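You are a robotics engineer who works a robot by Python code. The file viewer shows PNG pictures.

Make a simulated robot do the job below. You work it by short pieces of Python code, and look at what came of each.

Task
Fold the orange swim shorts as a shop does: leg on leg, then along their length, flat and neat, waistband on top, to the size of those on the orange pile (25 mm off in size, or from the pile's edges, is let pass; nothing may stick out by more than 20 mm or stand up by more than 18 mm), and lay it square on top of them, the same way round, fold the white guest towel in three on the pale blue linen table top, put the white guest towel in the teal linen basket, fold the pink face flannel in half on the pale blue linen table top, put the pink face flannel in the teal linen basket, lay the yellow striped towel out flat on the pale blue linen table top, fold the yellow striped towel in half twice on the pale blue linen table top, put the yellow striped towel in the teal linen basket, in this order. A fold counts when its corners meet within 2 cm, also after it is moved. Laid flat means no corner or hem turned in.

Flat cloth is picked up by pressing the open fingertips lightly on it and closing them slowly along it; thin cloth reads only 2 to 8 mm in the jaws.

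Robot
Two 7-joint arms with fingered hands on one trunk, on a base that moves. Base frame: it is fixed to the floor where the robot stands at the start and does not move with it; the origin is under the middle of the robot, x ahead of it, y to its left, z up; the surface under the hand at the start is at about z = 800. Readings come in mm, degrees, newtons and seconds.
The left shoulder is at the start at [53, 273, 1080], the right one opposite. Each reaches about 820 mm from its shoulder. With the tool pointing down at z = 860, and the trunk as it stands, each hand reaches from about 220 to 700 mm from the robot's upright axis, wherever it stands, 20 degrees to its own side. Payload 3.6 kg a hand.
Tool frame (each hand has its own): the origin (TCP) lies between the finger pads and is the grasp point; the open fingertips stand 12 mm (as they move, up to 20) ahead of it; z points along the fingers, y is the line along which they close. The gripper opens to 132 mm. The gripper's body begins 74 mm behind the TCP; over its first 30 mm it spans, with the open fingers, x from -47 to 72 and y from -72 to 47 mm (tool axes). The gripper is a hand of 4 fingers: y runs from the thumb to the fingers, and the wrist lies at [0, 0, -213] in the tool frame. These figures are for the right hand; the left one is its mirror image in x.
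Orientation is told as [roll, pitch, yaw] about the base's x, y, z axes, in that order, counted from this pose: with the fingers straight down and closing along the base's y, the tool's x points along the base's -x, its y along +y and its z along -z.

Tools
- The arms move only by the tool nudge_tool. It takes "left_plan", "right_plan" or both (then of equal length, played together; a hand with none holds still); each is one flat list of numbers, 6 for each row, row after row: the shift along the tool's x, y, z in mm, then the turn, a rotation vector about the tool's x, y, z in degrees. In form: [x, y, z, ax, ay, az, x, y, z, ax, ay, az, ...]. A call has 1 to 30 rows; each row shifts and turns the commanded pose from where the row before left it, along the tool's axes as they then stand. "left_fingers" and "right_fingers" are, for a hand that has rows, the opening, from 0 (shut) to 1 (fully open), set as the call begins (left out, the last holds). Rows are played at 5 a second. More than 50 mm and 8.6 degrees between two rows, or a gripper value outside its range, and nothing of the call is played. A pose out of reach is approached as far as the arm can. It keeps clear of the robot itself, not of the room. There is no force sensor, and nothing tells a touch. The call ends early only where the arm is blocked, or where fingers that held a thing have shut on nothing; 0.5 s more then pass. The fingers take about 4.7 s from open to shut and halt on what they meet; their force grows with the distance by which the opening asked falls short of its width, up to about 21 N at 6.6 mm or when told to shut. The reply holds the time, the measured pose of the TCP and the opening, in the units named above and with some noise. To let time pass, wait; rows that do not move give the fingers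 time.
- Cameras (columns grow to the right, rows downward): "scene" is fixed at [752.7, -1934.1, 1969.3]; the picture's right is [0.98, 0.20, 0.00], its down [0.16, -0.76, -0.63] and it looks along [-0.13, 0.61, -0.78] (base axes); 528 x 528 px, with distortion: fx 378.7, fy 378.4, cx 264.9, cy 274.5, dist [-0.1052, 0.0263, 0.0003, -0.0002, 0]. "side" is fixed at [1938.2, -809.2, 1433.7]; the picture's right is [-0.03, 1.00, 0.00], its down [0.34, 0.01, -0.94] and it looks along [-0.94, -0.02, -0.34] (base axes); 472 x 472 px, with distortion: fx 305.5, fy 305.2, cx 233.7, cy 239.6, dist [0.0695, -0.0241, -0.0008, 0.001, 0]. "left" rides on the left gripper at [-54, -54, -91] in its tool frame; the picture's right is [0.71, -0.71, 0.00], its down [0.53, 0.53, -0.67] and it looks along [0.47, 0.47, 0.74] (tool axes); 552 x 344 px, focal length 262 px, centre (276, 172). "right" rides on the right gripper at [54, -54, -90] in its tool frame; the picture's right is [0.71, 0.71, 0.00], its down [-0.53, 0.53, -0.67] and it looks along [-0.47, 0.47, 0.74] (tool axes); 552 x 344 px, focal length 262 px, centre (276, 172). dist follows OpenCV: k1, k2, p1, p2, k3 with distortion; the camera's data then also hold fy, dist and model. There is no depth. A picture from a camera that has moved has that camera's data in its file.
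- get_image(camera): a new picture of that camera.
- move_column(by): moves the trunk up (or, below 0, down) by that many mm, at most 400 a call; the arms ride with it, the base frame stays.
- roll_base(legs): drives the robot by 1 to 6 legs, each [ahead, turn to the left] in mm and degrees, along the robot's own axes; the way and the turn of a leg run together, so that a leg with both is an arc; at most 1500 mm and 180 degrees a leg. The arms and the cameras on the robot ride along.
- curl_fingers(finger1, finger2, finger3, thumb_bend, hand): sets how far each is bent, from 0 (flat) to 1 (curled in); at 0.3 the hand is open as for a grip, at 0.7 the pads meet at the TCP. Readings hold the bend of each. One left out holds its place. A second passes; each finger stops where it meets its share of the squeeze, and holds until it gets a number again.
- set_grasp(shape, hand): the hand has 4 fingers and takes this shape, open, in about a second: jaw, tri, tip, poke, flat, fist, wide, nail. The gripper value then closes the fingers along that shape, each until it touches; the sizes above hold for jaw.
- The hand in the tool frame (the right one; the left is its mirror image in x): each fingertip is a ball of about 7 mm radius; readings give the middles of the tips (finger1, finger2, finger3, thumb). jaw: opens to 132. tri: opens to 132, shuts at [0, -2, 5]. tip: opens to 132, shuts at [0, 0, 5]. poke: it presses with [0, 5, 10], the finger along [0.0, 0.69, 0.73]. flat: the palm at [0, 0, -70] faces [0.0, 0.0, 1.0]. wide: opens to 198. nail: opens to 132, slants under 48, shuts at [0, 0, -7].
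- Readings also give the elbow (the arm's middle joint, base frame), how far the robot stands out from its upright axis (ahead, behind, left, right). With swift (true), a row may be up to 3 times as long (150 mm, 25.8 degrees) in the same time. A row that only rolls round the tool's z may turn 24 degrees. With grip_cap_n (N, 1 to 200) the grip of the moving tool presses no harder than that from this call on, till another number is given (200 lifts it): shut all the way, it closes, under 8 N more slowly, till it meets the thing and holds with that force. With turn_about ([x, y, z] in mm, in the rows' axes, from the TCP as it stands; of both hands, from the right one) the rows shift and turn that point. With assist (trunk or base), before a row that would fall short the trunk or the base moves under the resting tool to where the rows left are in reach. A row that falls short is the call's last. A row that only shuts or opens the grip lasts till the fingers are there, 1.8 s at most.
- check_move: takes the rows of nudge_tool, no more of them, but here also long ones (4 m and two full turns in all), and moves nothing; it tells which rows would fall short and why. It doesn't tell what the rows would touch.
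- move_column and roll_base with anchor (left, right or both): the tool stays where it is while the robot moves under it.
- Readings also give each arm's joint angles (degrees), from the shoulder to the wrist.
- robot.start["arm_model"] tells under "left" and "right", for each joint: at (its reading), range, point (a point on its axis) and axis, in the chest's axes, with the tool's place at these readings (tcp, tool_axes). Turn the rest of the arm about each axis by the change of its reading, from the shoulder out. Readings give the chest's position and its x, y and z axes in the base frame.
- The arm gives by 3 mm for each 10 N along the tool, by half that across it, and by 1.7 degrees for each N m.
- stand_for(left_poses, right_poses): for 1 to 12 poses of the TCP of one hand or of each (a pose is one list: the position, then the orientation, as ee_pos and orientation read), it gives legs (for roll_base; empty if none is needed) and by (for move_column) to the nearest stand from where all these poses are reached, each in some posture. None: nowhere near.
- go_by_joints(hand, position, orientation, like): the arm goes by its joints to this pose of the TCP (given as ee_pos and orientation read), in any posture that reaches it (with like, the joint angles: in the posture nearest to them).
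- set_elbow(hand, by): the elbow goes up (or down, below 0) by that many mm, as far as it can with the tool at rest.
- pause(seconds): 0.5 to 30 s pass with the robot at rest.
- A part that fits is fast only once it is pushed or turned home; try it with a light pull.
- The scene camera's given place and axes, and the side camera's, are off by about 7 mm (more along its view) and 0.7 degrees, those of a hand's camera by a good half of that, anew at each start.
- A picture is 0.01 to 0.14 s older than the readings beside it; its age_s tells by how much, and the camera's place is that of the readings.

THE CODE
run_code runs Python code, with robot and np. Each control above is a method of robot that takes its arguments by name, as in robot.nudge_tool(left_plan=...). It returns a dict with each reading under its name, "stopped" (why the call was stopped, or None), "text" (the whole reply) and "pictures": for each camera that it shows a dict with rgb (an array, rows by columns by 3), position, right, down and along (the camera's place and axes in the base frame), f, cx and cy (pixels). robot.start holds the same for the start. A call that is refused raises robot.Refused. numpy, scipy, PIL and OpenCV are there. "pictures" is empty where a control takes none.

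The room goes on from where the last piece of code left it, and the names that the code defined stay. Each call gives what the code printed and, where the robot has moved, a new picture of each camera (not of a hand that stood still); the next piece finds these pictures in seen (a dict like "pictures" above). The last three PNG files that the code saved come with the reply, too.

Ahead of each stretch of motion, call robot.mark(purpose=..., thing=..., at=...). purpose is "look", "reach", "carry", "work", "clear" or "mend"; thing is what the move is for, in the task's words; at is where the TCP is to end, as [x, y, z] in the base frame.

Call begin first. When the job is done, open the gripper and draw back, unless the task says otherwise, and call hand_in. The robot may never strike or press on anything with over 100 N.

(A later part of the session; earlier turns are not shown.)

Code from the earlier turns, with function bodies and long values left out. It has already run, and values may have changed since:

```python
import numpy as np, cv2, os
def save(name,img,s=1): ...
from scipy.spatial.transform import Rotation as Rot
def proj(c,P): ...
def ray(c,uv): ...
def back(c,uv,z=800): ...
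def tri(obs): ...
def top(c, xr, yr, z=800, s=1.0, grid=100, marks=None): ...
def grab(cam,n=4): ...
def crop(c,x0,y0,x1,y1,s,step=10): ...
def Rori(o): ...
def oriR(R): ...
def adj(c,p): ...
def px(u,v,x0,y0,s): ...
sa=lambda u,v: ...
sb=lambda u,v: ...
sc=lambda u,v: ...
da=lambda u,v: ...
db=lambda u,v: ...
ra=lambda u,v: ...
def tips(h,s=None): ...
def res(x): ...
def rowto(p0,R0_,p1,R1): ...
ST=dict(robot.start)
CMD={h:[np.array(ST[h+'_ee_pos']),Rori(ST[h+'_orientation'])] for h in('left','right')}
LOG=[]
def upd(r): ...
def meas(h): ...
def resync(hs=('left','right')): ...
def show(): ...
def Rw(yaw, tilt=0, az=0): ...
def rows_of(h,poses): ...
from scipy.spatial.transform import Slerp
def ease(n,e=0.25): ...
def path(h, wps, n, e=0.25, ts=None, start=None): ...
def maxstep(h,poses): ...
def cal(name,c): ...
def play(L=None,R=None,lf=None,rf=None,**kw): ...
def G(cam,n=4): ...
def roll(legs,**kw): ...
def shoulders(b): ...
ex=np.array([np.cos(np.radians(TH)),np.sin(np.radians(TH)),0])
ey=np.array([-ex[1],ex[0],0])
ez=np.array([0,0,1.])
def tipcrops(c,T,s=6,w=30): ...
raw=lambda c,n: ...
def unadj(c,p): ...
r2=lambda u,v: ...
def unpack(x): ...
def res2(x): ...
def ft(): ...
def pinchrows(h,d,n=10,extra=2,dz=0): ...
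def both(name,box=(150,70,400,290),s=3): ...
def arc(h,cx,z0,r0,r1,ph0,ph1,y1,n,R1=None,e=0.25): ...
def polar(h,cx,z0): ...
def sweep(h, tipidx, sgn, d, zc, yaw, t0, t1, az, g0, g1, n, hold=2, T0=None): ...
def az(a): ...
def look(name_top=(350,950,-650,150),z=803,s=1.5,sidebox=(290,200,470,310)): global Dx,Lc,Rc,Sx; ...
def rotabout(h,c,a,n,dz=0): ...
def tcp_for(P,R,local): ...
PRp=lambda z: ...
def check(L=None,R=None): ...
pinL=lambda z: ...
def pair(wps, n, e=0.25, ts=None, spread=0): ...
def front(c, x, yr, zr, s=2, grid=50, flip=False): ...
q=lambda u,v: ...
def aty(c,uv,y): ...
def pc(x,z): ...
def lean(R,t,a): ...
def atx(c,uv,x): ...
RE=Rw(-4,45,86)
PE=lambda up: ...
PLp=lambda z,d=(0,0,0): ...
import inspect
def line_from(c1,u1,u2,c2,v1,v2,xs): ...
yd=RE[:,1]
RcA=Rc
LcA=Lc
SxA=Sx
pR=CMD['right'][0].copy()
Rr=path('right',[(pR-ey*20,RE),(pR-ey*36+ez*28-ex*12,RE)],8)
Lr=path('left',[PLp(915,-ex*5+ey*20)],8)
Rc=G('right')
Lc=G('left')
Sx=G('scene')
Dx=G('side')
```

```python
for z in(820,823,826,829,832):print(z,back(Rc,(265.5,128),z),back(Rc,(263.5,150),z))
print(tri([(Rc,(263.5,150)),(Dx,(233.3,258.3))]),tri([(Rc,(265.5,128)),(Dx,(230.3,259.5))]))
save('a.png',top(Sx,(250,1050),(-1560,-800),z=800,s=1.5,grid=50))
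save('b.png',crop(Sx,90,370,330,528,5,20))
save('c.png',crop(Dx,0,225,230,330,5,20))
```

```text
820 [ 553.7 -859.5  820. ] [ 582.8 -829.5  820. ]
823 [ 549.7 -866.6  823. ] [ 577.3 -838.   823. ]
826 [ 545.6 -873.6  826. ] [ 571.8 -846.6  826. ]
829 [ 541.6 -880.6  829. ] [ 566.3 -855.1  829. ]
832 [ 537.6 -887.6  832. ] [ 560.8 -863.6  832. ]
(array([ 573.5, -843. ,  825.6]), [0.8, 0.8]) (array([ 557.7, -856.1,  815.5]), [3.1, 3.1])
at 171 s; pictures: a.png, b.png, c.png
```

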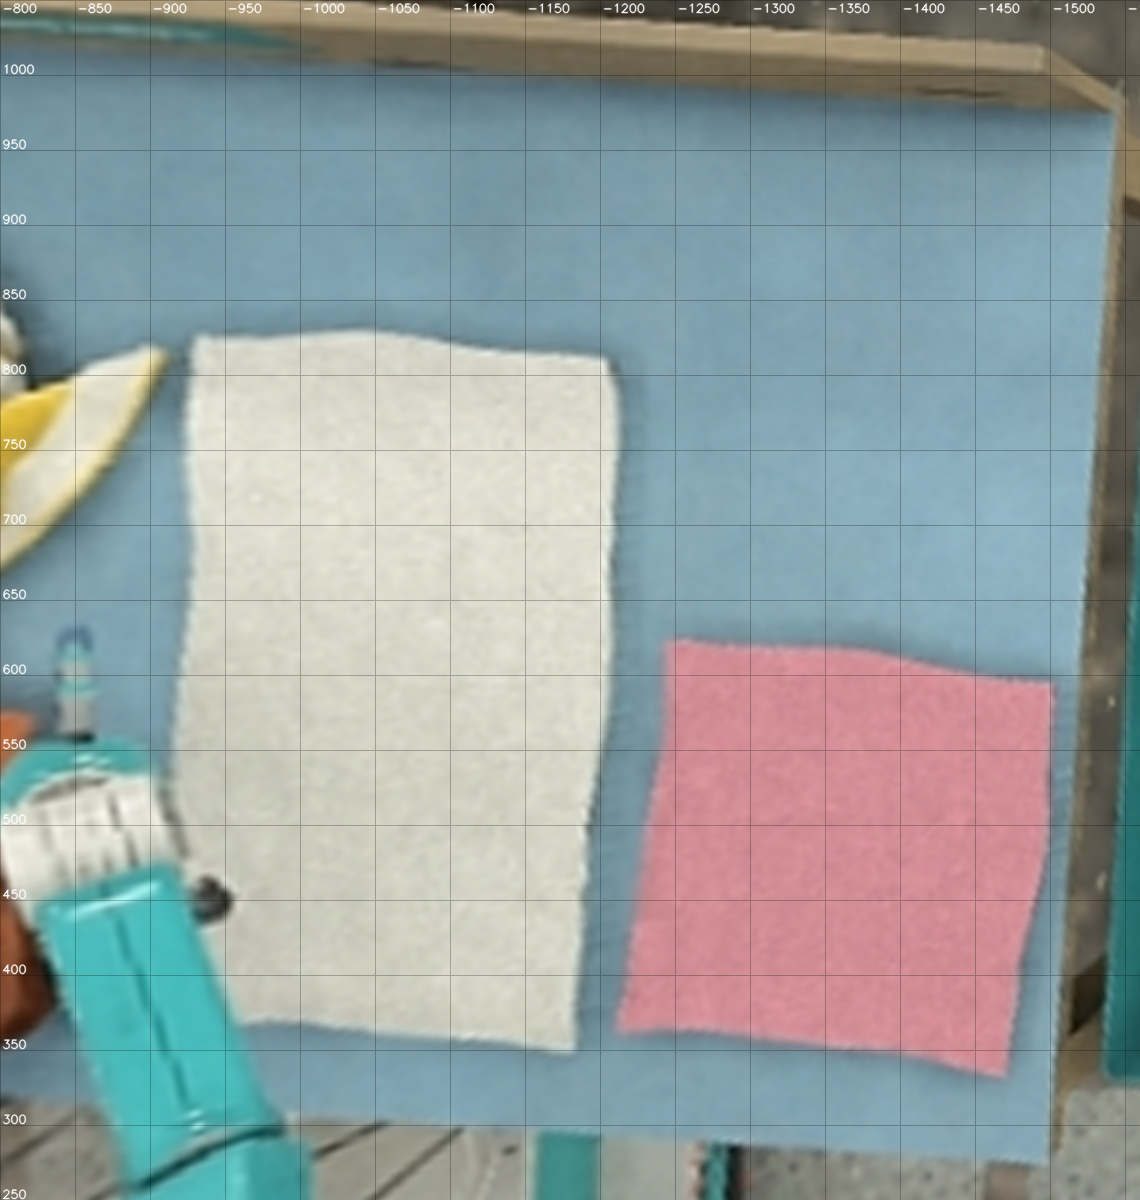

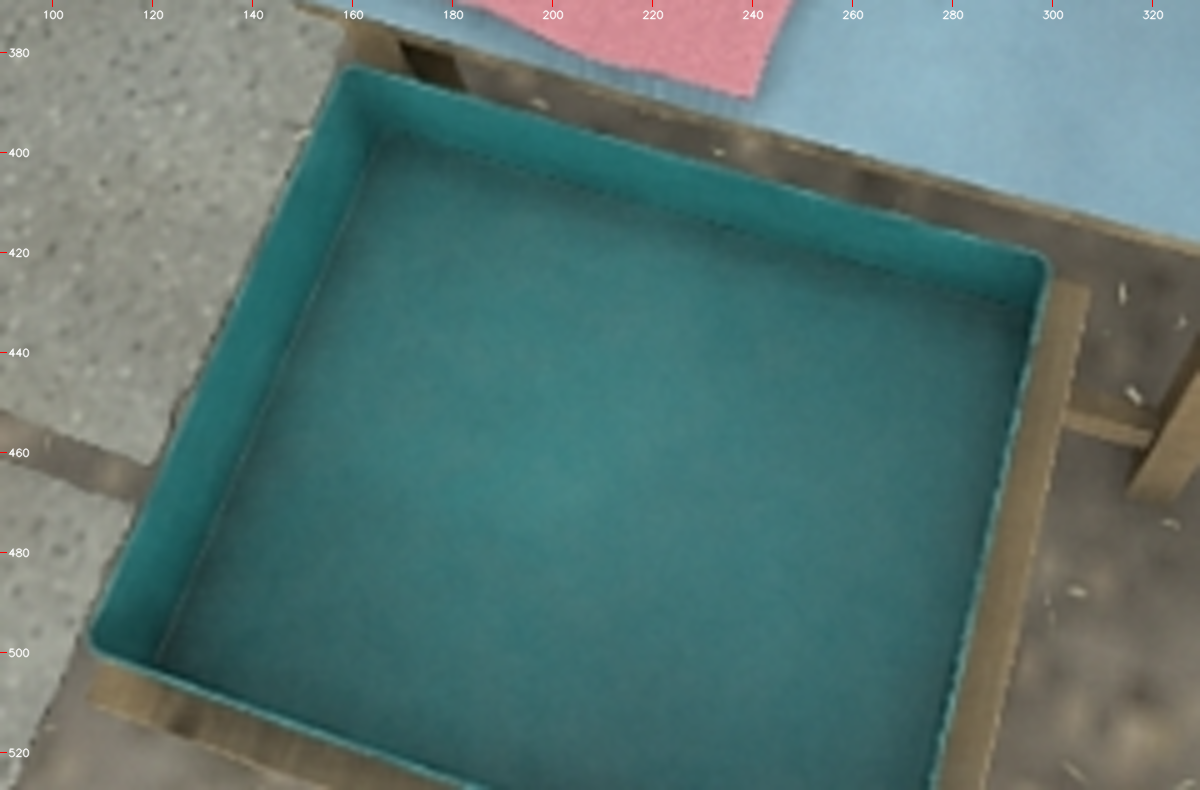

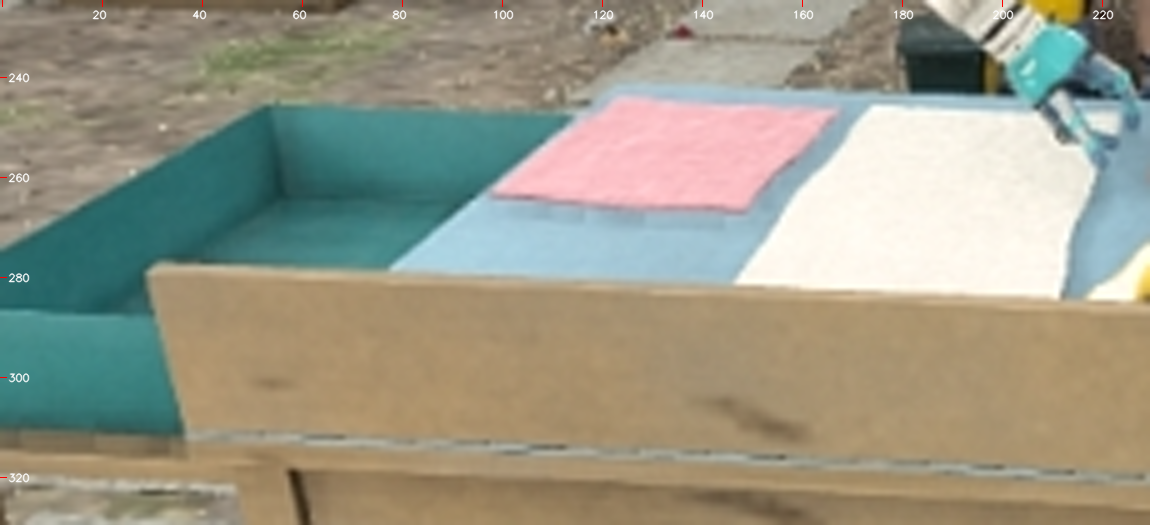

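```python
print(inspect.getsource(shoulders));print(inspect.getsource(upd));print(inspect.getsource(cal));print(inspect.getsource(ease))
print({k:v for k,v in robot.start.items() if 'chest' in k or 'trunk' in k or 'stands' in k or 'out' in k})
print({k:v for k,v in ST.items() if 'chest' in k or 'trunk' in k or 'stands' in k or 'out' in k})
print(robot.start['arm_model'])
print(shoulders())
# basket
for nm,a,b in[('rim near-right',(107.5,498.5),(54,245.5)),('floor near-right',(120.5,503),(56.5,264))]:
    print(nm,tri([(Sx,a),(Dx,b)]))
```

```text
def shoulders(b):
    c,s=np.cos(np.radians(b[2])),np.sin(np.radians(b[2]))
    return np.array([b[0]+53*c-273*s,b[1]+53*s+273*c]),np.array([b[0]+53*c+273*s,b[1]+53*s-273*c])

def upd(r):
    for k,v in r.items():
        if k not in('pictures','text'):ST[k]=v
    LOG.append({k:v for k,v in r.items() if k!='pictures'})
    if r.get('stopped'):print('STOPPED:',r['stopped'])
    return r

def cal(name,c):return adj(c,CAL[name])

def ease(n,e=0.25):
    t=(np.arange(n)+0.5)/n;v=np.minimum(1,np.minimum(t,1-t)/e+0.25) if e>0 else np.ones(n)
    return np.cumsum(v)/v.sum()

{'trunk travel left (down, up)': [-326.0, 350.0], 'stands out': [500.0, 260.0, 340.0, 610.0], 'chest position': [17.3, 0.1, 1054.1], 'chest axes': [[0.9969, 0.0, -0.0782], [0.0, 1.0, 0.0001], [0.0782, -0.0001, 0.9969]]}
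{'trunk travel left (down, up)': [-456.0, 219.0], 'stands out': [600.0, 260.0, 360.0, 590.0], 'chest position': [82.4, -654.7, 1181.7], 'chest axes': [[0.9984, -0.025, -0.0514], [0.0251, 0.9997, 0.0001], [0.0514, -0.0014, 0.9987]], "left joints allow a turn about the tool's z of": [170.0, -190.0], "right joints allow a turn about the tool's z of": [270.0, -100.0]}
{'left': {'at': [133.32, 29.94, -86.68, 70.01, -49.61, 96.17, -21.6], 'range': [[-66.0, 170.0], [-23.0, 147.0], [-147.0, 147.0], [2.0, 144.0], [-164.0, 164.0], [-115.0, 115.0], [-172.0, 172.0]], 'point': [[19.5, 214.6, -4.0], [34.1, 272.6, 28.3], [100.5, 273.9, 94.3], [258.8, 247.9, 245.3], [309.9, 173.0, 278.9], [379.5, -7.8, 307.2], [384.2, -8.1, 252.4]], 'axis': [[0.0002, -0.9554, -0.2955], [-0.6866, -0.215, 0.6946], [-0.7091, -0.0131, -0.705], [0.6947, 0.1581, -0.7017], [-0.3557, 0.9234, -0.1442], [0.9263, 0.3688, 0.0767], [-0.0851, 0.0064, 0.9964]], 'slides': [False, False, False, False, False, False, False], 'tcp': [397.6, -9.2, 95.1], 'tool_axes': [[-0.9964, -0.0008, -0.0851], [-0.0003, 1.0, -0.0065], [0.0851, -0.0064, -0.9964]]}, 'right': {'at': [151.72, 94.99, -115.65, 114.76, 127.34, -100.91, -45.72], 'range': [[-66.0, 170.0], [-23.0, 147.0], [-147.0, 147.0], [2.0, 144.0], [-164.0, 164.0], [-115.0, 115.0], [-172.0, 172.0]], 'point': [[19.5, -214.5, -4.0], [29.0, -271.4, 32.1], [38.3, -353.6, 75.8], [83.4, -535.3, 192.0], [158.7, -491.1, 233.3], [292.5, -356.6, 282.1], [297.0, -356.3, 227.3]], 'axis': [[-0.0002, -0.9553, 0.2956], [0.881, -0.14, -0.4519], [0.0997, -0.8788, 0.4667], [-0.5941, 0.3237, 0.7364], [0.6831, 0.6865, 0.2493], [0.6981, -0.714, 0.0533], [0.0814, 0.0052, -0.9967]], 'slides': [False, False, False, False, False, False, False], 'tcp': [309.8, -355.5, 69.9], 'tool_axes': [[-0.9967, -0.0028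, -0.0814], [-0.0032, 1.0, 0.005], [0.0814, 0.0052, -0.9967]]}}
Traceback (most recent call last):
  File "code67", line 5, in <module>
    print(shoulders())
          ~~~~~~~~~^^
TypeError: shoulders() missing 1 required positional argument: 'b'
at 171 s; pictures: none, as the robot has not moved
```

```python
for nm,a,b in[('rim near-right',(107.5,498.5),(54,245.5)),('floor near-right',(120.5,503),(56.5,264))]:
    print(nm,tri([(Sx,a),(Dx,b)]))
for z in(780,790,800,810):print(z,back(Sx,[(158.5,382),(299.5,420.5),(107,499.5)],z).round(0).tolist())
for z in(650,660,670,680,690):print(z,back(Sx,[(166.5,395),(293,431.5),(120.5,503)],z).round(0).tolist(),back(Dx,(56.5,264),z).round(0))
print([k for k in ST.keys()])
for k in ST:
    if 'bend' in k or 'fingertips' in k or 'curl' in k:print(k,ST[k])
seenb=set()
for r in LOG:
    for h in('left','right'):
        ks=[k for k in r if k.startswith(h) and ('bend' in k or 'curl' in k)]
        if ks:
            key=(h,round(r[h+'_gripper_width']/8))
            if key not in seenb:seenb.add(key);print(h,r[h+'_gripper_width'],r[ks[0]],r[h+'_fingertips'])
```

```text
rim near-right (array([  296.7, -1887.2,   769.9]), [4.4, 4.4])
floor near-right (array([  301.6, -1888.4,   656.9]), [0.4, 0.4])
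780 [[323.0, -1528.0, 780.0], [797.0, -1556.0, 780.0], [303.0, -1894.0, 780.0]]
790 [[327.0, -1531.0, 790.0], [796.0, -1559.0, 790.0], [307.0, -1894.0, 790.0]]
800 [[330.0, -1535.0, 800.0], [796.0, -1563.0, 800.0], [311.0, -1894.0, 800.0]]
810 [[334.0, -1538.0, 810.0], [795.0, -1566.0, 810.0], [315.0, -1895.0, 810.0]]
650 [[322.0, -1524.0, 650.0], [785.0, -1556.0, 650.0], [299.0, -1888.0, 650.0]] [  287. -1898.   650.]
660 [[325.0, -1527.0, 660.0], [785.0, -1559.0, 660.0], [303.0, -1889.0, 660.0]] [  308. -1884.   660.]
670 [[328.0, -1530.0, 670.0], [785.0, -1562.0, 670.0], [306.0, -1889.0, 670.0]] [  329. -1870.   670.]
680 [[332.0, -1533.0, 680.0], [785.0, -1565.0, 680.0], [310.0, -1889.0, 680.0]] [  350. -1856.   680.]
690 [[335.0, -1536.0, 690.0], [784.0, -1568.0, 690.0], [313.0, -1890.0, 690.0]] [  371. -1842.   690.]
['stopped', 'text', 't', 'left_ee_pos', 'left_orientation', 'left_gripper_width', 'left_shape', 'left_bend', 'left_fingertips', 'left_joint angles', 'left_elbow', 'right_ee_pos', 'right_orientation', 'right_gripper_width', 'right_shape', 'right_bend', 'right_fingertips', 'right_joint angles', 'right_elbow', 'trunk travel left (down, up)', 'robot x, y, heading', 'stands out', 'chest position', 'chest axes', 'pictures', 'arm_model', "left joints allow a turn about the tool's z of", "right joints allow a turn about the tool's z of"]
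left_bend [0.05, 0.62, 0.06, 0.62]
left_fingertips [[-96.3, 0.2, -8.2], [-0.3, 20.4, 5.3], [95.1, 0.6, -7.7], [0.4, -19.6, 5.1]]
right_bend [0.08, 0.65, 0.09, 0.65]
right_fingertips [[93.0, 0.6, -6.3], [-0.1, 14.3, 4.7], [-92.0, 0.3, -5.7], [0.5, -13.8, 3.6]]
left 131.9 [0.3, 0.3, 0.3, 0.3] [[-73.4, 0.2, 4.8], [0.5, 72.5, 5.0], [73.4, 0.2, 5.2], [0.1, -72.7, 4.3]]
right 132.0 [0.3, 0.3, 0.3, 0.3] [[72.6, 0.0, 5.9], [-0.2, 70.9, 4.8], [-72.3, 0.6, 5.0], [-0.2, -72.5, 5.2]]
left 52.9 [0.07, 0.54, 0.09, 0.54] [[-94.4, -0.3, -7.8], [-0.2, 32.4, 4.7], [91.9, 0.2, -6.1], [0.2, -32.4, 5.0]]
right 53.0 [0.06, 0.54, 0.06, 0.53] [[95.0, -0.5, -8.2], [-0.2, 33.1, 5.0], [-95.8, 0.5, -10.2], [-0.7, -33.5, 4.3]]
right 50.8 [0.06, 0.55, 0.06, 0.55] [[95.0, -0.5, -8.2], [-0.2, 32.2, 4.7], [-95.8, 0.5, -10.2], [0.1, -32.8, 6.1]]
left 0.0 [0.17, 0.67, 0.15, 0.7] [[-84.9, -0.9, -1.0], [0.4, 12.1, 6.5], [87.7, 0.0, -1.7], [0.1, -3.7, 4.8]]
right 0.0 [0.17, 0.68, 0.14, 0.7] [[85.0, 0.0, 0.2], [0.4, 9.0, 5.1], [-88.8, 0.1, -3.2], [-0.6, -4.4, 6.6]]
left 34.9 [0.11, 0.6, 0.11, 0.6] [[-90.0, -0.1, -4.2], [0.1, 23.5, 5.1], [90.2, 0.1, -4.3], [0.0, -24.3, 4.7]]
right 34.2 [0.05, 0.6, 0.06, 0.59] [[95.6, 0.1, -9.3], [0.3, 23.6, 4.9], [-95.6, -0.1, -8.2], [-0.3, -24.2, 4.9]]
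left 110.4 [0.11, 0.37, 0.11, 0.37] [[-90.0, -0.1, -4.2], [0.8, 62.4, 4.7], [90.2, 0.1, -4.3], [-0.4, -62.1, 5.1]]
right 109.3 [0.05, 0.36, 0.06, 0.37] [[95.6, 0.1, -9.3], [0.2, 62.2, 4.5], [-95.6, -0.1, -8.2], [-0.3, -62.5, 5.5]]
right 107.9 [0.05, 0.37, 0.06, 0.37] [[95.6, 0.1, -9.3], [-0.6, 61.3, 5.1], [-95.6, 0.1, -8.8], [-0.4, -61.7, 5.3]]
left 51.6 [0.06, 0.54, 0.06, 0.54] [[-94.5, -0.1, -7.9], [-0.1, 32.6, 5.2], [96.2, 0.0, -9.7], [0.3, -32.5, 4.4]]
right 79.3 [0.05, 0.46, 0.09, 0.46] [[95.6, 0.1, -9.3], [-0.4, 46.2, 4.9], [-92.3, -0.6, -5.9], [-0.4, -46.1, 5.7]]
left 11.9 [0.26, 0.7, 0.28, 0.68] [[-77.5, -0.5, 3.6], [0.1, 9.8, 2.0], [76.0, -0.4, 3.8], [-0.5, -6.6, 4.7]]
right 18.1 [0.25, 0.7, 0.28, 0.66] [[77.5, -0.2, 3.4], [0.3, 11.0, 1.8], [-74.8, -0.6, 4.0], [-0.2, -7.7, 1.3]]
right 6.0 [0.08, 0.69, 0.07, 0.68] [[92.7, -0.5, -7.2], [-0.3, 8.4, 5.5], [-94.0, -0.8, -8.3], [-0.2, -8.7, 4.4]]
left 25.7 [0.05, 0.62, 0.06, 0.62] [[-96.3, 0.2, -8.2], [0.1, 20.2, 4.6], [95.1, 0.6, -7.7], [0.4, -19.6, 5.1]]
at 171 s; pictures: none, as the robot has not moved
```

```python
def legs_to(tx,ty,th,rev=False):
    bx,by,bh=ST['robot x, y, heading'];d=np.hypot(tx-bx,ty-by);a=np.degrees(np.arctan2(ty-by,tx-bx))
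    if rev:a+=180;d=-d
    w=lambda v:(v+180)%360-180
    return [[0,float(w(a-bh))],[float(d),0],[0,float(w(th-a))]]
lg=legs_to(95,-1027,-3.3);print(lg)
robot.mark(purpose='reach',thing='white guest towel',at=[366,-1168,810])
r=roll(lg);show()
Sx=G('scene');Dx=G('side')
save('a.png',top(Sx,(250,950),(-1300,-480),z=802,s=1.5,grid=50))
save('b.png',top(Sx,(300,700),(-950,-500),z=830,s=2.5,grid=50))
save('c.png',crop(Dx,200,215,310,285,8))
```

```text
[[0, -80.49130062561541], [378.58499706142607, 0], [0, 78.59130062561542]]
left [461.6, -1135.8, 937.5] [-29.8, -0.1, -5.2] err [0. 0. 0.] w 26.0 q [69.8, 18.7, -65.5, 102.9, -109.5, 69.2, -0.1] elb [448.9, -732.0, 1089.1]
right [583.8, -1265.4, 855.1] [45.2, -0.5, -4.7] err [0. 0. 0.] w 15.9 q [46.8, 59.9, -58.2, 86.9, 116.4, -54.4, -73.1] elb [299.1, -1528.0, 1089.2]
t 180.7 base [99.8, -1007.3, -2.5] chest [122.5, -1018.1, 1181.6] [-456.0, 219.0]
at 181 s; pictures: scene, right, left, side, a.png, b.png, c.png
```

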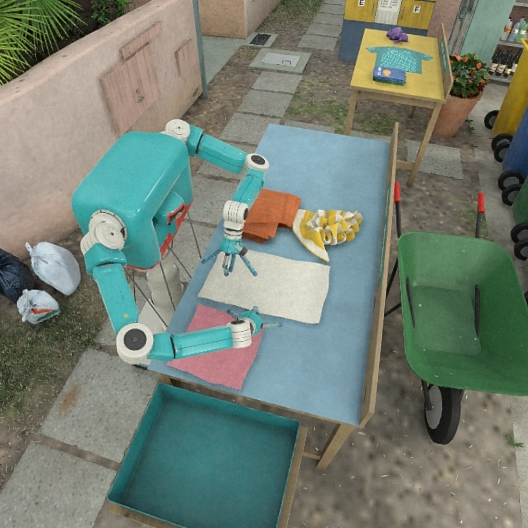

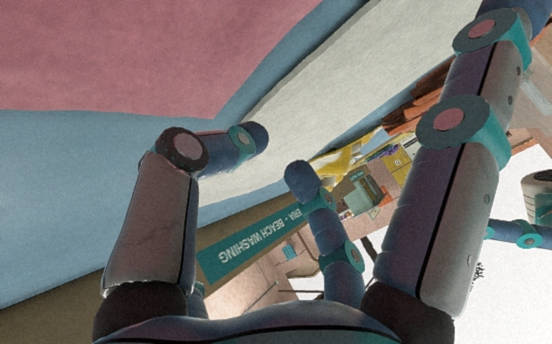

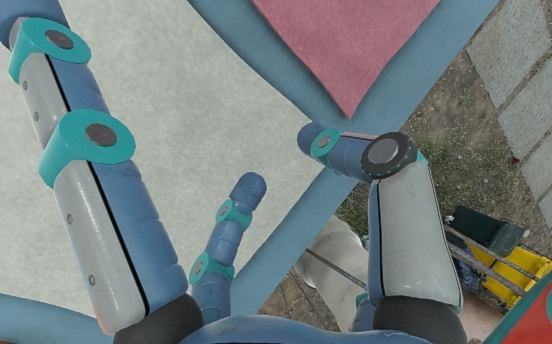

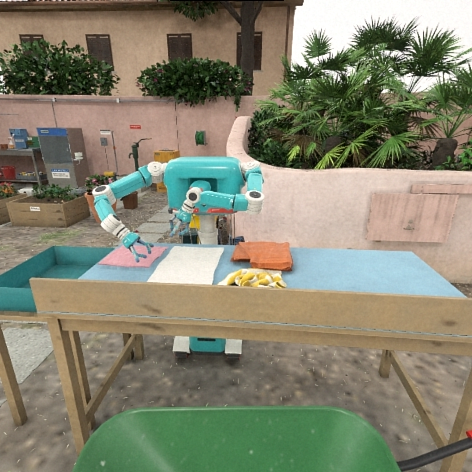

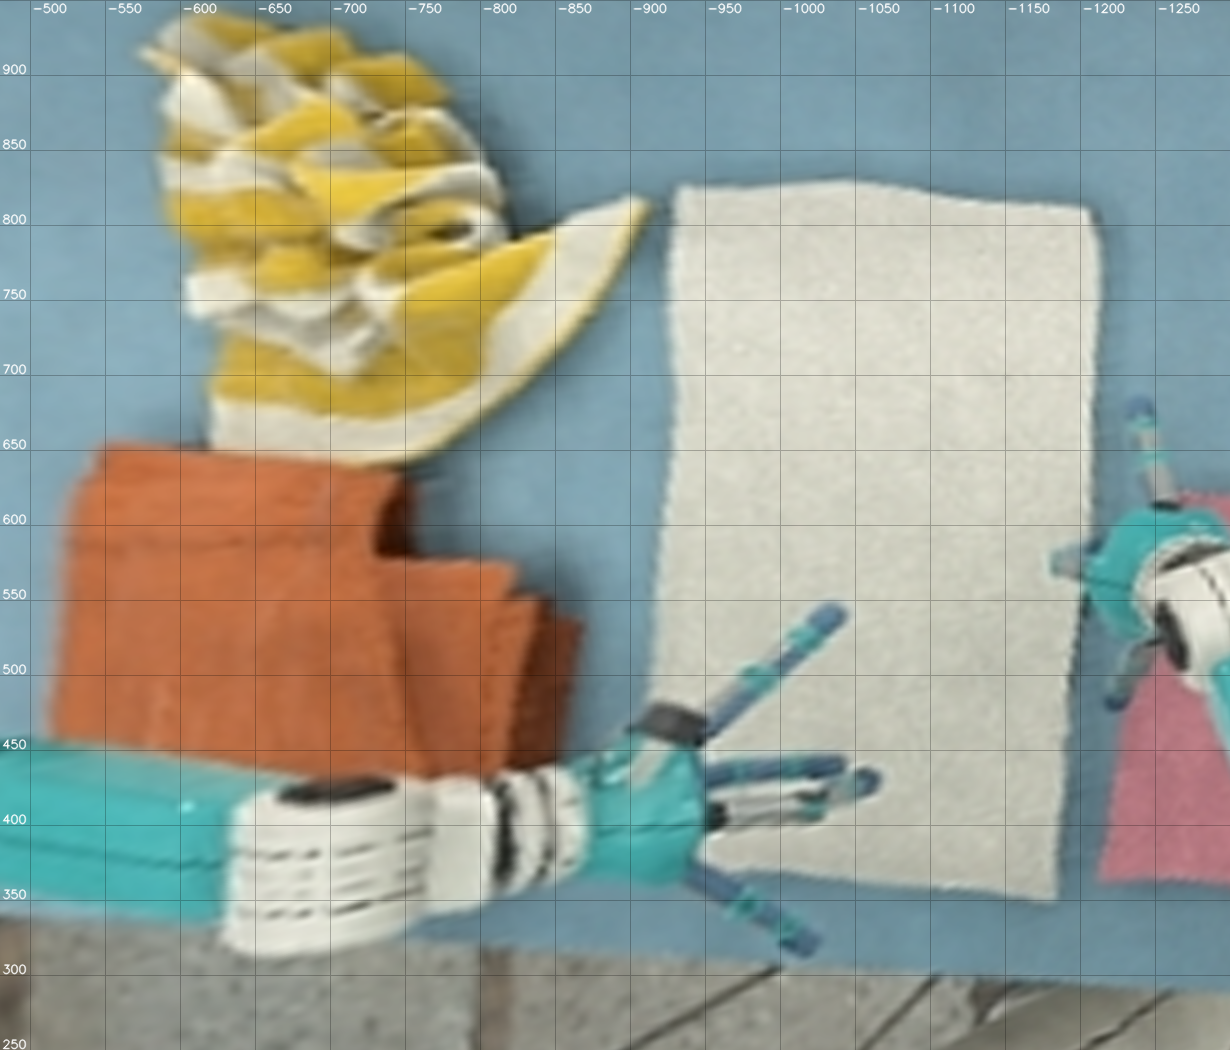

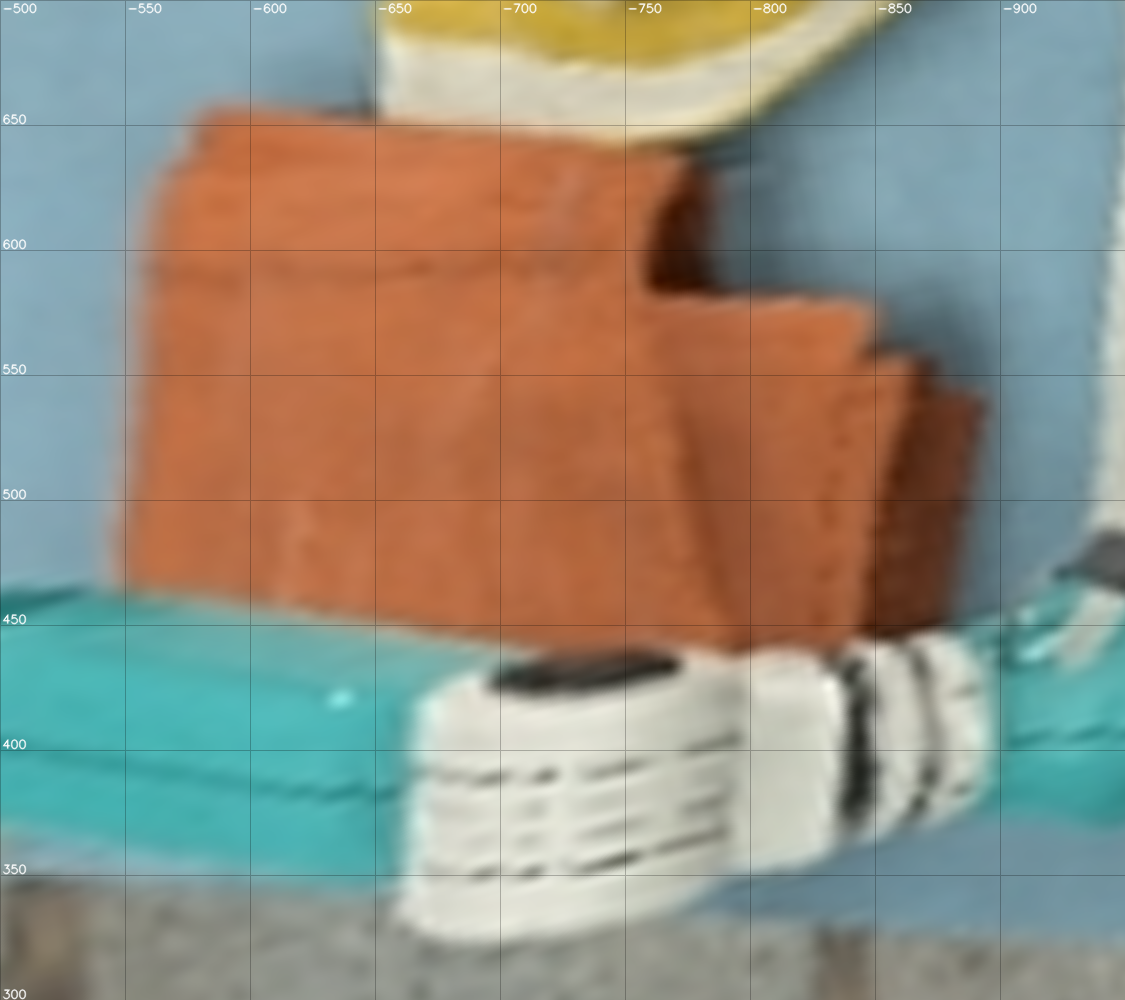

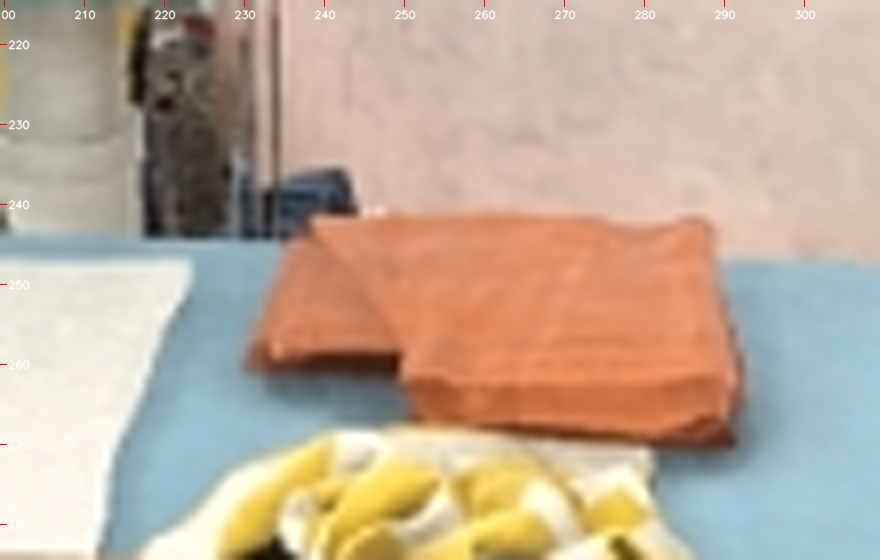

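```python
def PP(inner,a,cd,zb,f2inner=True):
    # upright pinch: inner fingertip at 'inner', the other cd behind it along azimuth a (outer -> inner); zb = bottom of the tips
    c=np.array([inner[0],inner[1],0.])-az(a)*cd/2;c[2]=zb+12
    return (c,Rw(a-90 if f2inner else a+90))
def lowest(h,ps,loc=((95,0,-8),(-95,0,-8),(0,22,5),(0,-22,5))):
    return min((p+R@np.array(l,float))[2]-7 for p,R in ps for l in loc)
print(back(Dx,(223.6,247.3),801),back(Sx,[(198,296),(320,323.5)],801))
TW=-3.3;wx=az(TW);wy=az(TW+90)
cNL=np.array([361,-902,0.]);cNR=np.array([348,-1182,0.])
iL=cNL+wx*28-wy*13;iR=cNR+wx*32+wy*15
aL=TW+25;aR=TW
hL=PP(iL,aL,42,850);hR=PP(iR,aR,42,850)
Lr=path('left',[((CMD['left'][0]+hL[0])/2+ez*20,Slerp([0,1],Rot.from_matrix([CMD['left'][1],hL[1]]))(0.6).as_matrix()),hL],18)
Rr=path('right',[((CMD['right'][0]+hR[0])/2+ez*35,Slerp([0,1],Rot.from_matrix([CMD['right'][1],hR[1]]))(0.55).as_matrix()),hR],18)
print(lowest('left',Lr),lowest('right',Rr),check(Lr,Rr))
# reach of the later poses
def chk(L=None,R=None):
    kw={}
    if L:kw['left_plan']=rows_of('left',L)
    if R:kw['right_plan']=rows_of('right',R)
    print(robot.check_move(**kw)['text'])
up=ez*230
chk([hL,PP(iL,aL,42,797),(hL[0]+up-ez*50,hL[1]),PP([560,-925],TW-25,14,805),PP([620,-930],TW-25,14,805),PP([690,-935],TW,14,797),PP([710,-935],TW,14,797)],
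    [hR,PP(iR,aR,42,797),(hR[0]+up-ez*50,hR[1]),PP([545,-1178],TW,14,805),PP([605,-1180],TW,14,805),PP([675,-1185],TW,14,797),PP([695,-1185],TW,14,797)])
```

```text
[ 367.8 -901.6  801. ] [[  353.7 -1181.8   801. ]
 [  816.9 -1207.    801. ]]
left n 18 max step 22.6 4.5
right n 18 max step 19.1 6.3
every row is in reach
850.0 832.4831904026615 True
left hand would fall short: row 7 (row 7: the arm is stretched; short by 9.0 mm and 0.0 degrees; the last pose is in reach with the trunk moved by -50.0 mm; with assist the robot looks for a place from which the rows are in reach)
left fingertips at the last pose, as now bent (base frame): [[699.0, -1028.0, 817.0], [724.0, -934.0, 803.0], [710.0, -838.0, 815.0], [684.0, -931.0, 803.0]]
right fingertips at the last pose, as now bent (base frame): [[695.0, -1090.0, 815.0], [704.0, -1184.0, 803.0], [684.0, -1274.0, 814.0], [675.0, -1182.0, 803.0]]
at 181 s; pictures: scene, side
```

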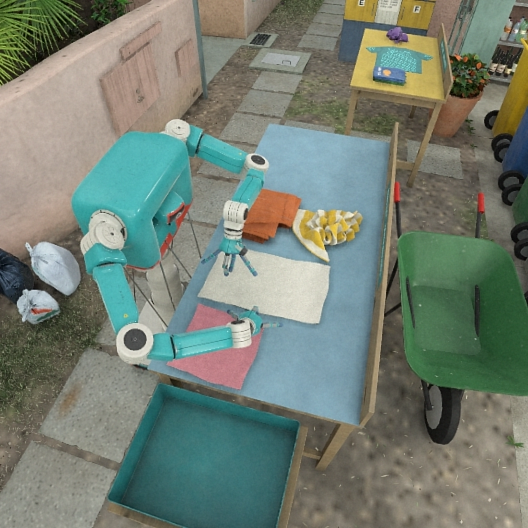

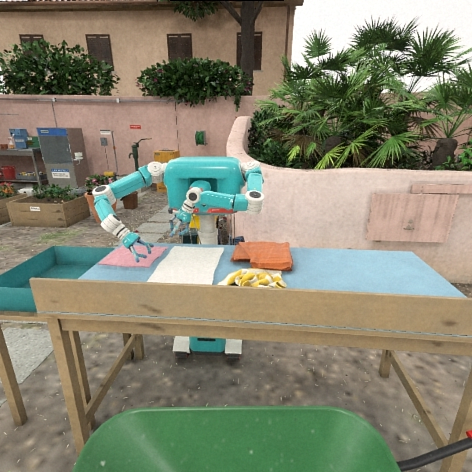

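```python
robot.mark(purpose='reach',thing='white guest towel',at=list(PP(iR,aR,42,799)[0]))
play(Lr,Rr,lf=28/132,rf=28/132);show()
Lc=G('left');Rc=G('right');Sx=G('scene')
def marked(c,pts,s=2):
    im=crop(c,0,0,552,344,s,20)
    for p in pts:
        u,v=proj(c,p);cv2.circle(im,(int((u+.5)*s),int((v+.5)*s)),4,(255,0,0),1,cv2.LINE_AA)
    return im
tl=tips('left',ST);tr=tips('right',ST)
dn=lambda t,z=801:[np.array([p[0],p[1],z]) for p in t]
save('a.png',np.vstack([marked(Lc,dn(tl)+[cNL+ez*801]),marked(Rc,dn(tr)+[cNR+ez*801])]))
save('b.png',np.hstack([top(Lc,(300,460),(-1000,-820),z=801,s=3.5,grid=20,marks=tl),top(Rc,(290,450),(-1260,-1100),z=801,s=3.5,grid=20,marks=tr)]))
```

```text
left [370.7, -922.3, 860.6] [-0.1, -0.1, -68.1] err [ 2.   2.1 -1.4] w 27.6 q [70.8, 36.5, -86.6, 133.5, -114.2, 84.5, -43.1] elb [444.1, -641.9, 1115.1]
right [360.6, -1165.5, 861.0] [-0.1, 0.0, -93.5] err [ 0.8  2.2 -1. ] w 27.5 q [60.8, 42.5, -78.3, 137.4, 63.7, -92.2, 106.2] elb [376.0, -1443.0, 1084.1]
t 185.3 base [99.7, -1007.2, -2.5] chest [125.5, -1016.4, 1181.3] [-456.0, 219.0]
at 185 s; pictures: scene, right, left, side, a.png, b.png
```

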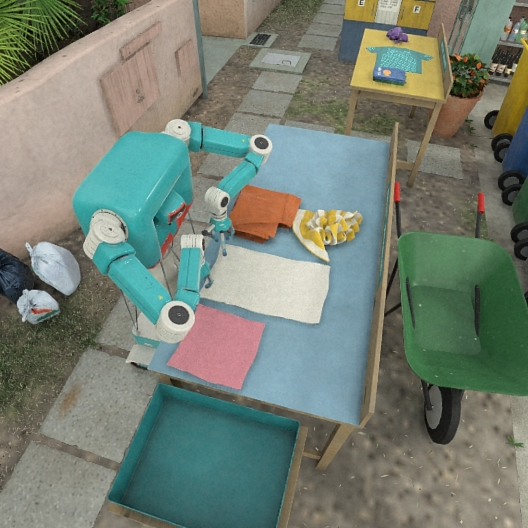

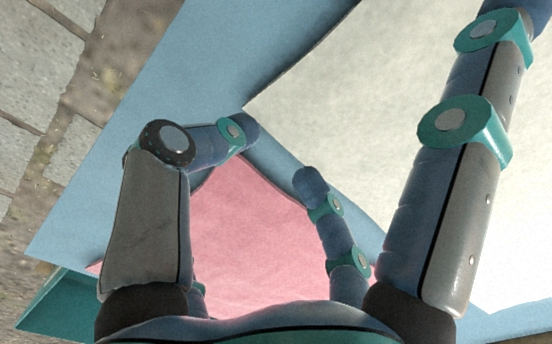

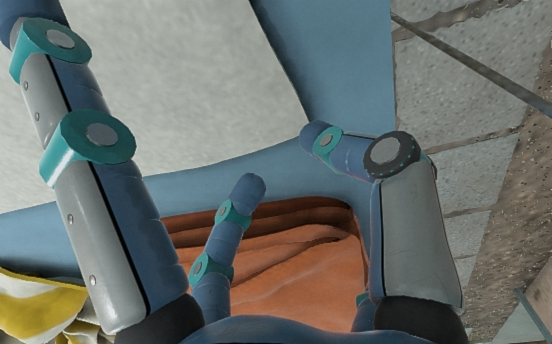

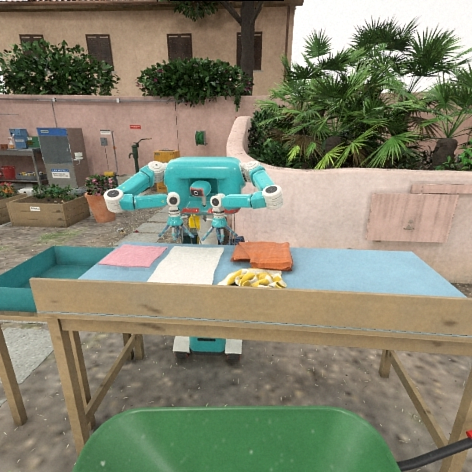

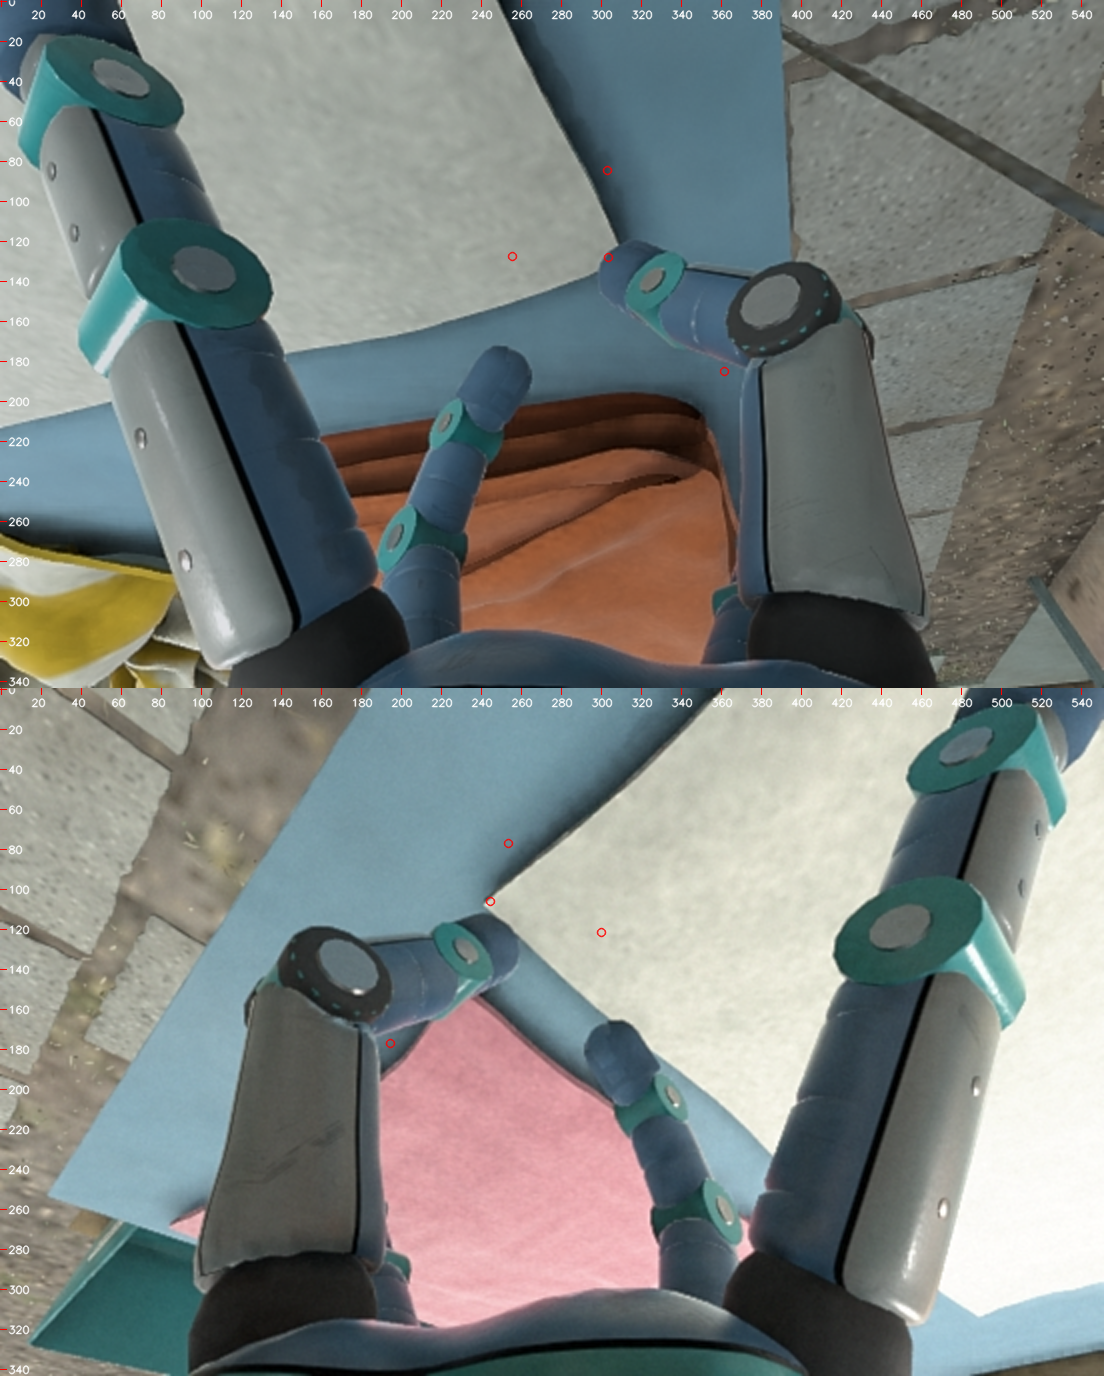

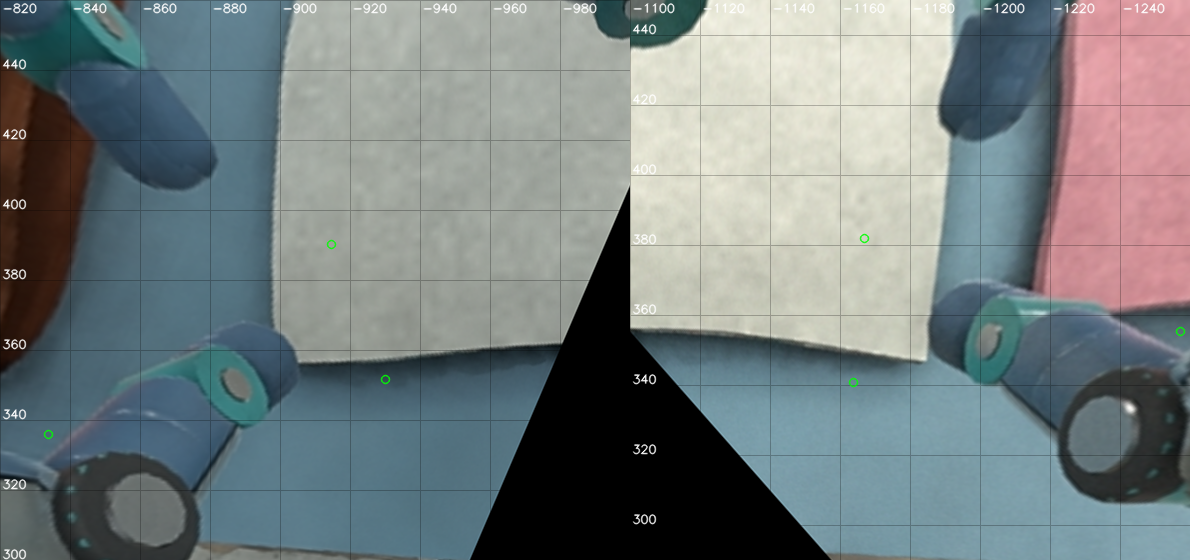

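```python
iL=iL+np.array([-4,1,0]);iR=iR+np.array([0,-4,0])
Lr=path('left',[PP(iL,aL,42,815),PP(iL,aL,42,799)],8);Rr=path('right',[PP(iR,aR,42,815),PP(iR,aR,42,801)],8)
play(Lr,Rr);show();print(tips('left',ST),tips('right',ST),ST['left_fingertips'],ST['right_fingertips'])
Lc=G('left');Rc=G('right')
save('a.png',np.vstack([crop(Lc,160,70,400,240,4,20),crop(Rc,160,70,400,240,4,20)]))
```

```text
left [367.0, -922.0, 812.9] [0.2, -0.3, -68.0] err [2.3 1.4 1.9] w 29.7 q [66.0, 34.5, -91.7, 129.1, -122.2, 81.8, -44.3] elb [434.1, -642.9, 1084.9]
right [361.1, -1169.8, 812.5] [0.1, 0.0, -93.4] err [ 1.3  1.9 -0.5] w 28.1 q [55.5, 42.2, -82.8, 132.7, 55.3, -88.5, 102.4] elb [360.2, -1448.1, 1058.2]
t 187.4 base [99.7, -1007.2, -2.5] chest [125.1, -1016.3, 1181.5] [-456.0, 219.0]
[[  403.2 -1011.2   821.6]
 [  385.1  -914.7   809.1]
 [  331.9  -833.6   820.1]
 [  348.   -929.9   807.6]] [[  367.2 -1077.4   819.6]
 [  381.1 -1171.5   807.8]
 [  355.9 -1261.7   818.2]
 [  341.3 -1168.2   808.5]] [[-96.3, 0.2, -8.2], [0.0, 19.5, 3.9], [95.1, 0.6, -7.7], [-0.2, -20.6, 5.2]] [[92.6, 0.6, -7.1], [-0.5, 20.1, 4.7], [-92.0, 0.3, -5.7], [0.4, -19.9, 4.0]]
at 187 s; pictures: scene, right, left, side, a.png
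```

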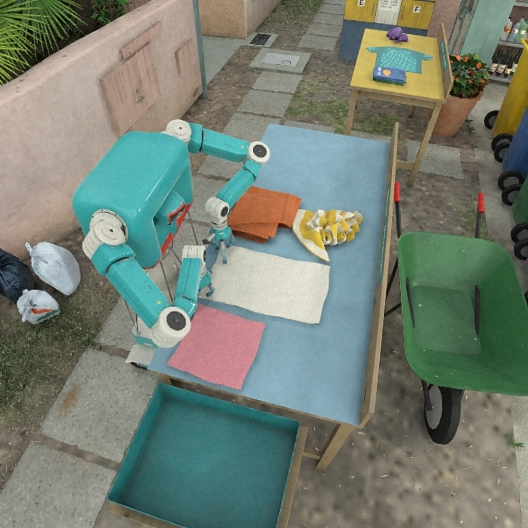

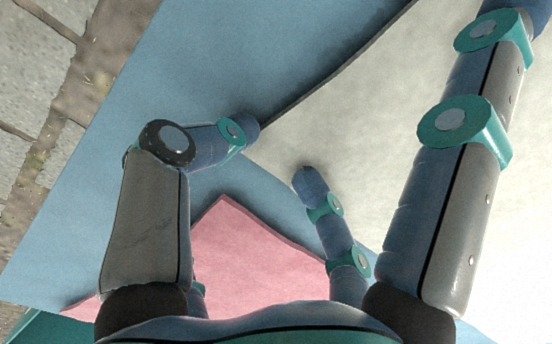

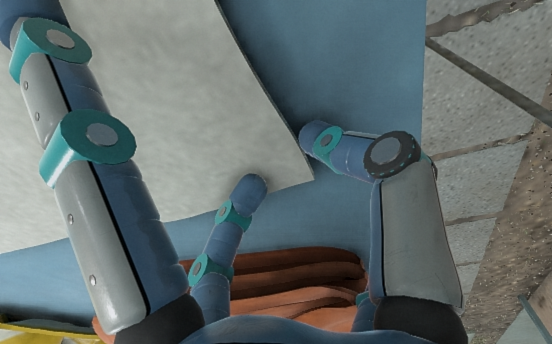

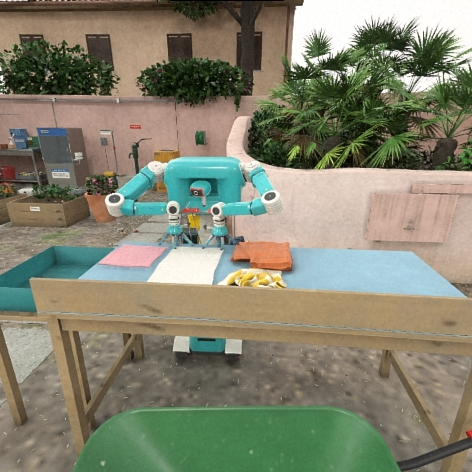

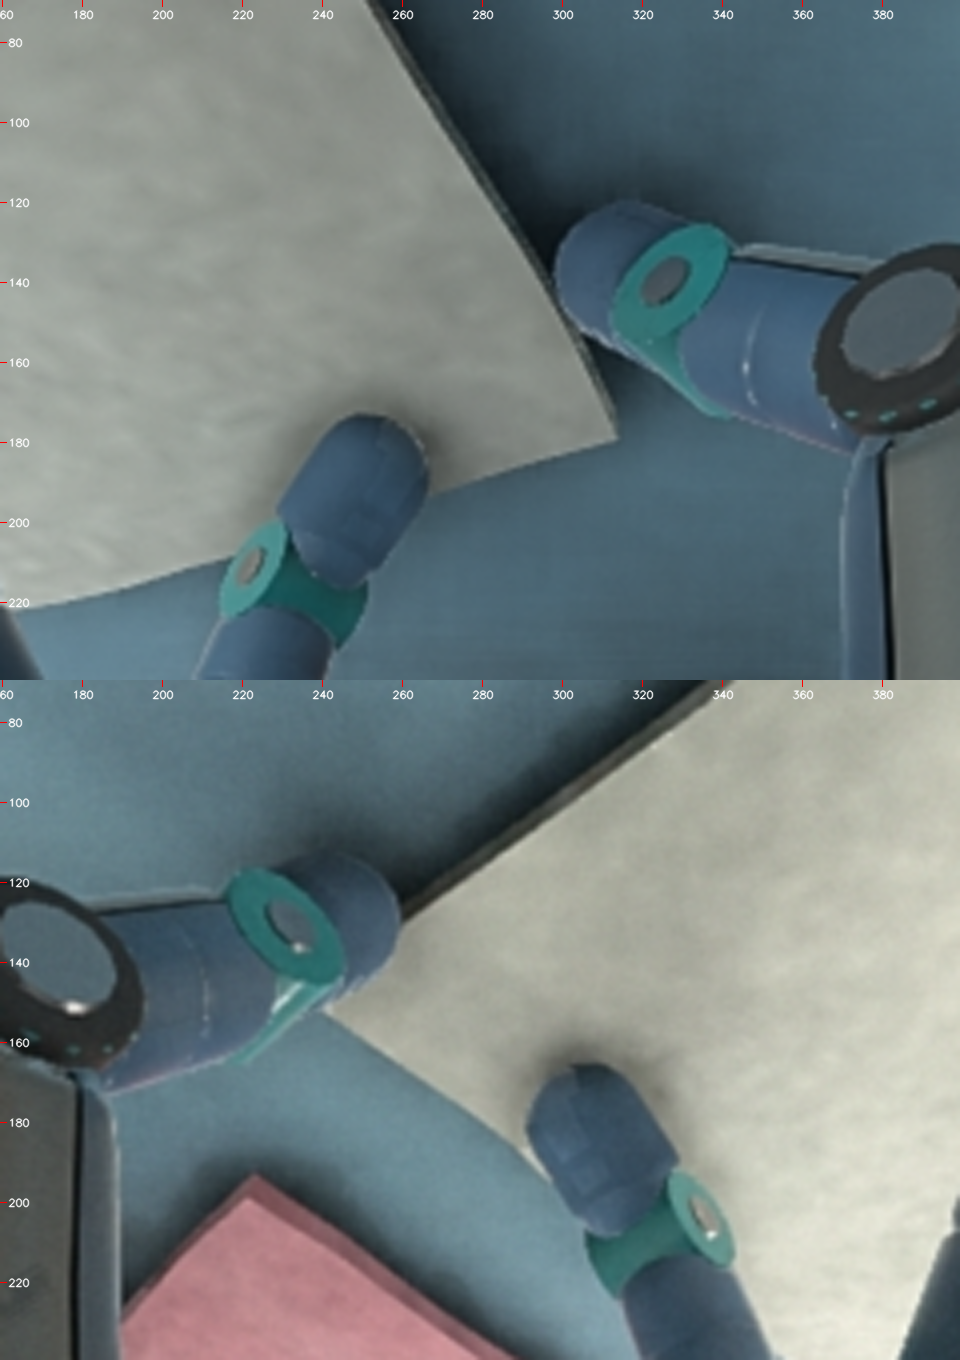

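```python
pl,Rl=PP(iL,aL,42,798);pr,Rr_=PP(iR,aR,42,798)
Rl=lean(Rl,4,aL);Rr_=lean(Rr_,4,aR)
play(path('left',[(pl,Rl)],2,e=0),path('right',[(pr,Rr_)],2,e=0));show()
robot.mark(purpose='work',thing='white guest towel',at=list(pr+wx*12))
play(pinchrows('left',az(aL)*12,n=5,extra=2),pinchrows('right',az(aR)*12,n=5,extra=2),lf=0,rf=0,grip_cap_n=12)
show();print(ST['left_fingertips'],ST['right_fingertips'])
Lc=G('left');Rc=G('right')
save('a.png',np.vstack([crop(Lc,160,70,400,240,4,20),crop(Rc,160,70,400,240,4,20)]))
```

```text
left [365.4, -922.8, 813.1] [3.5, -0.5, -67.9] err [0.7 0.6 3.1] w 28.3 q [66.3, 32.7, -93.0, 130.1, -125.4, 84.5, -40.9] elb [436.0, -652.0, 1083.0]
right [360.0, -1169.4, 810.9] [4.2, 0.2, -93.6] err [0.2 2.3 0.9] w 28.5 q [55.3, 41.6, -85.1, 134.6, 49.5, -89.7, 105.6] elb [360.1, -1446.0, 1054.9]
t 188.4 base [99.7, -1007.2, -2.5] chest [124.5, -1016.8, 1181.7] [-456.0, 219.0]
left [376.4, -919.8, 812.2] [3.7, -0.5, -68.2] err [ 0.6 -0.9  2.2] w 7.6 q [66.7, 34.0, -92.9, 129.1, -125.0, 83.4, -43.1] elb [436.0, -647.0, 1087.0]
right [371.9, -1169.7, 810.0] [4.2, 0.1, -93.6] err [0.1 2.6 0. ] w 6.8 q [55.9, 41.9, -84.3, 132.8, 50.7, -88.6, 103.7] elb [360.9, -1447.0, 1059.0]
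t 190.3 base [99.7, -1007.2, -2.5] chest [124.5, -1017.0, 1181.6] [-456.0, 219.0]
[[-96.3, 0.2, -8.2], [-0.4, 16.3, 3.5], [95.1, 0.6, -7.7], [-0.3, -1.0, 5.0]] [[80.4, 0.4, 1.7], [0.3, 8.1, 3.5], [-85.0, 0.5, -0.8], [0.3, -7.1, 3.7]]
at 190 s; pictures: scene, right, left, side, a.png
```

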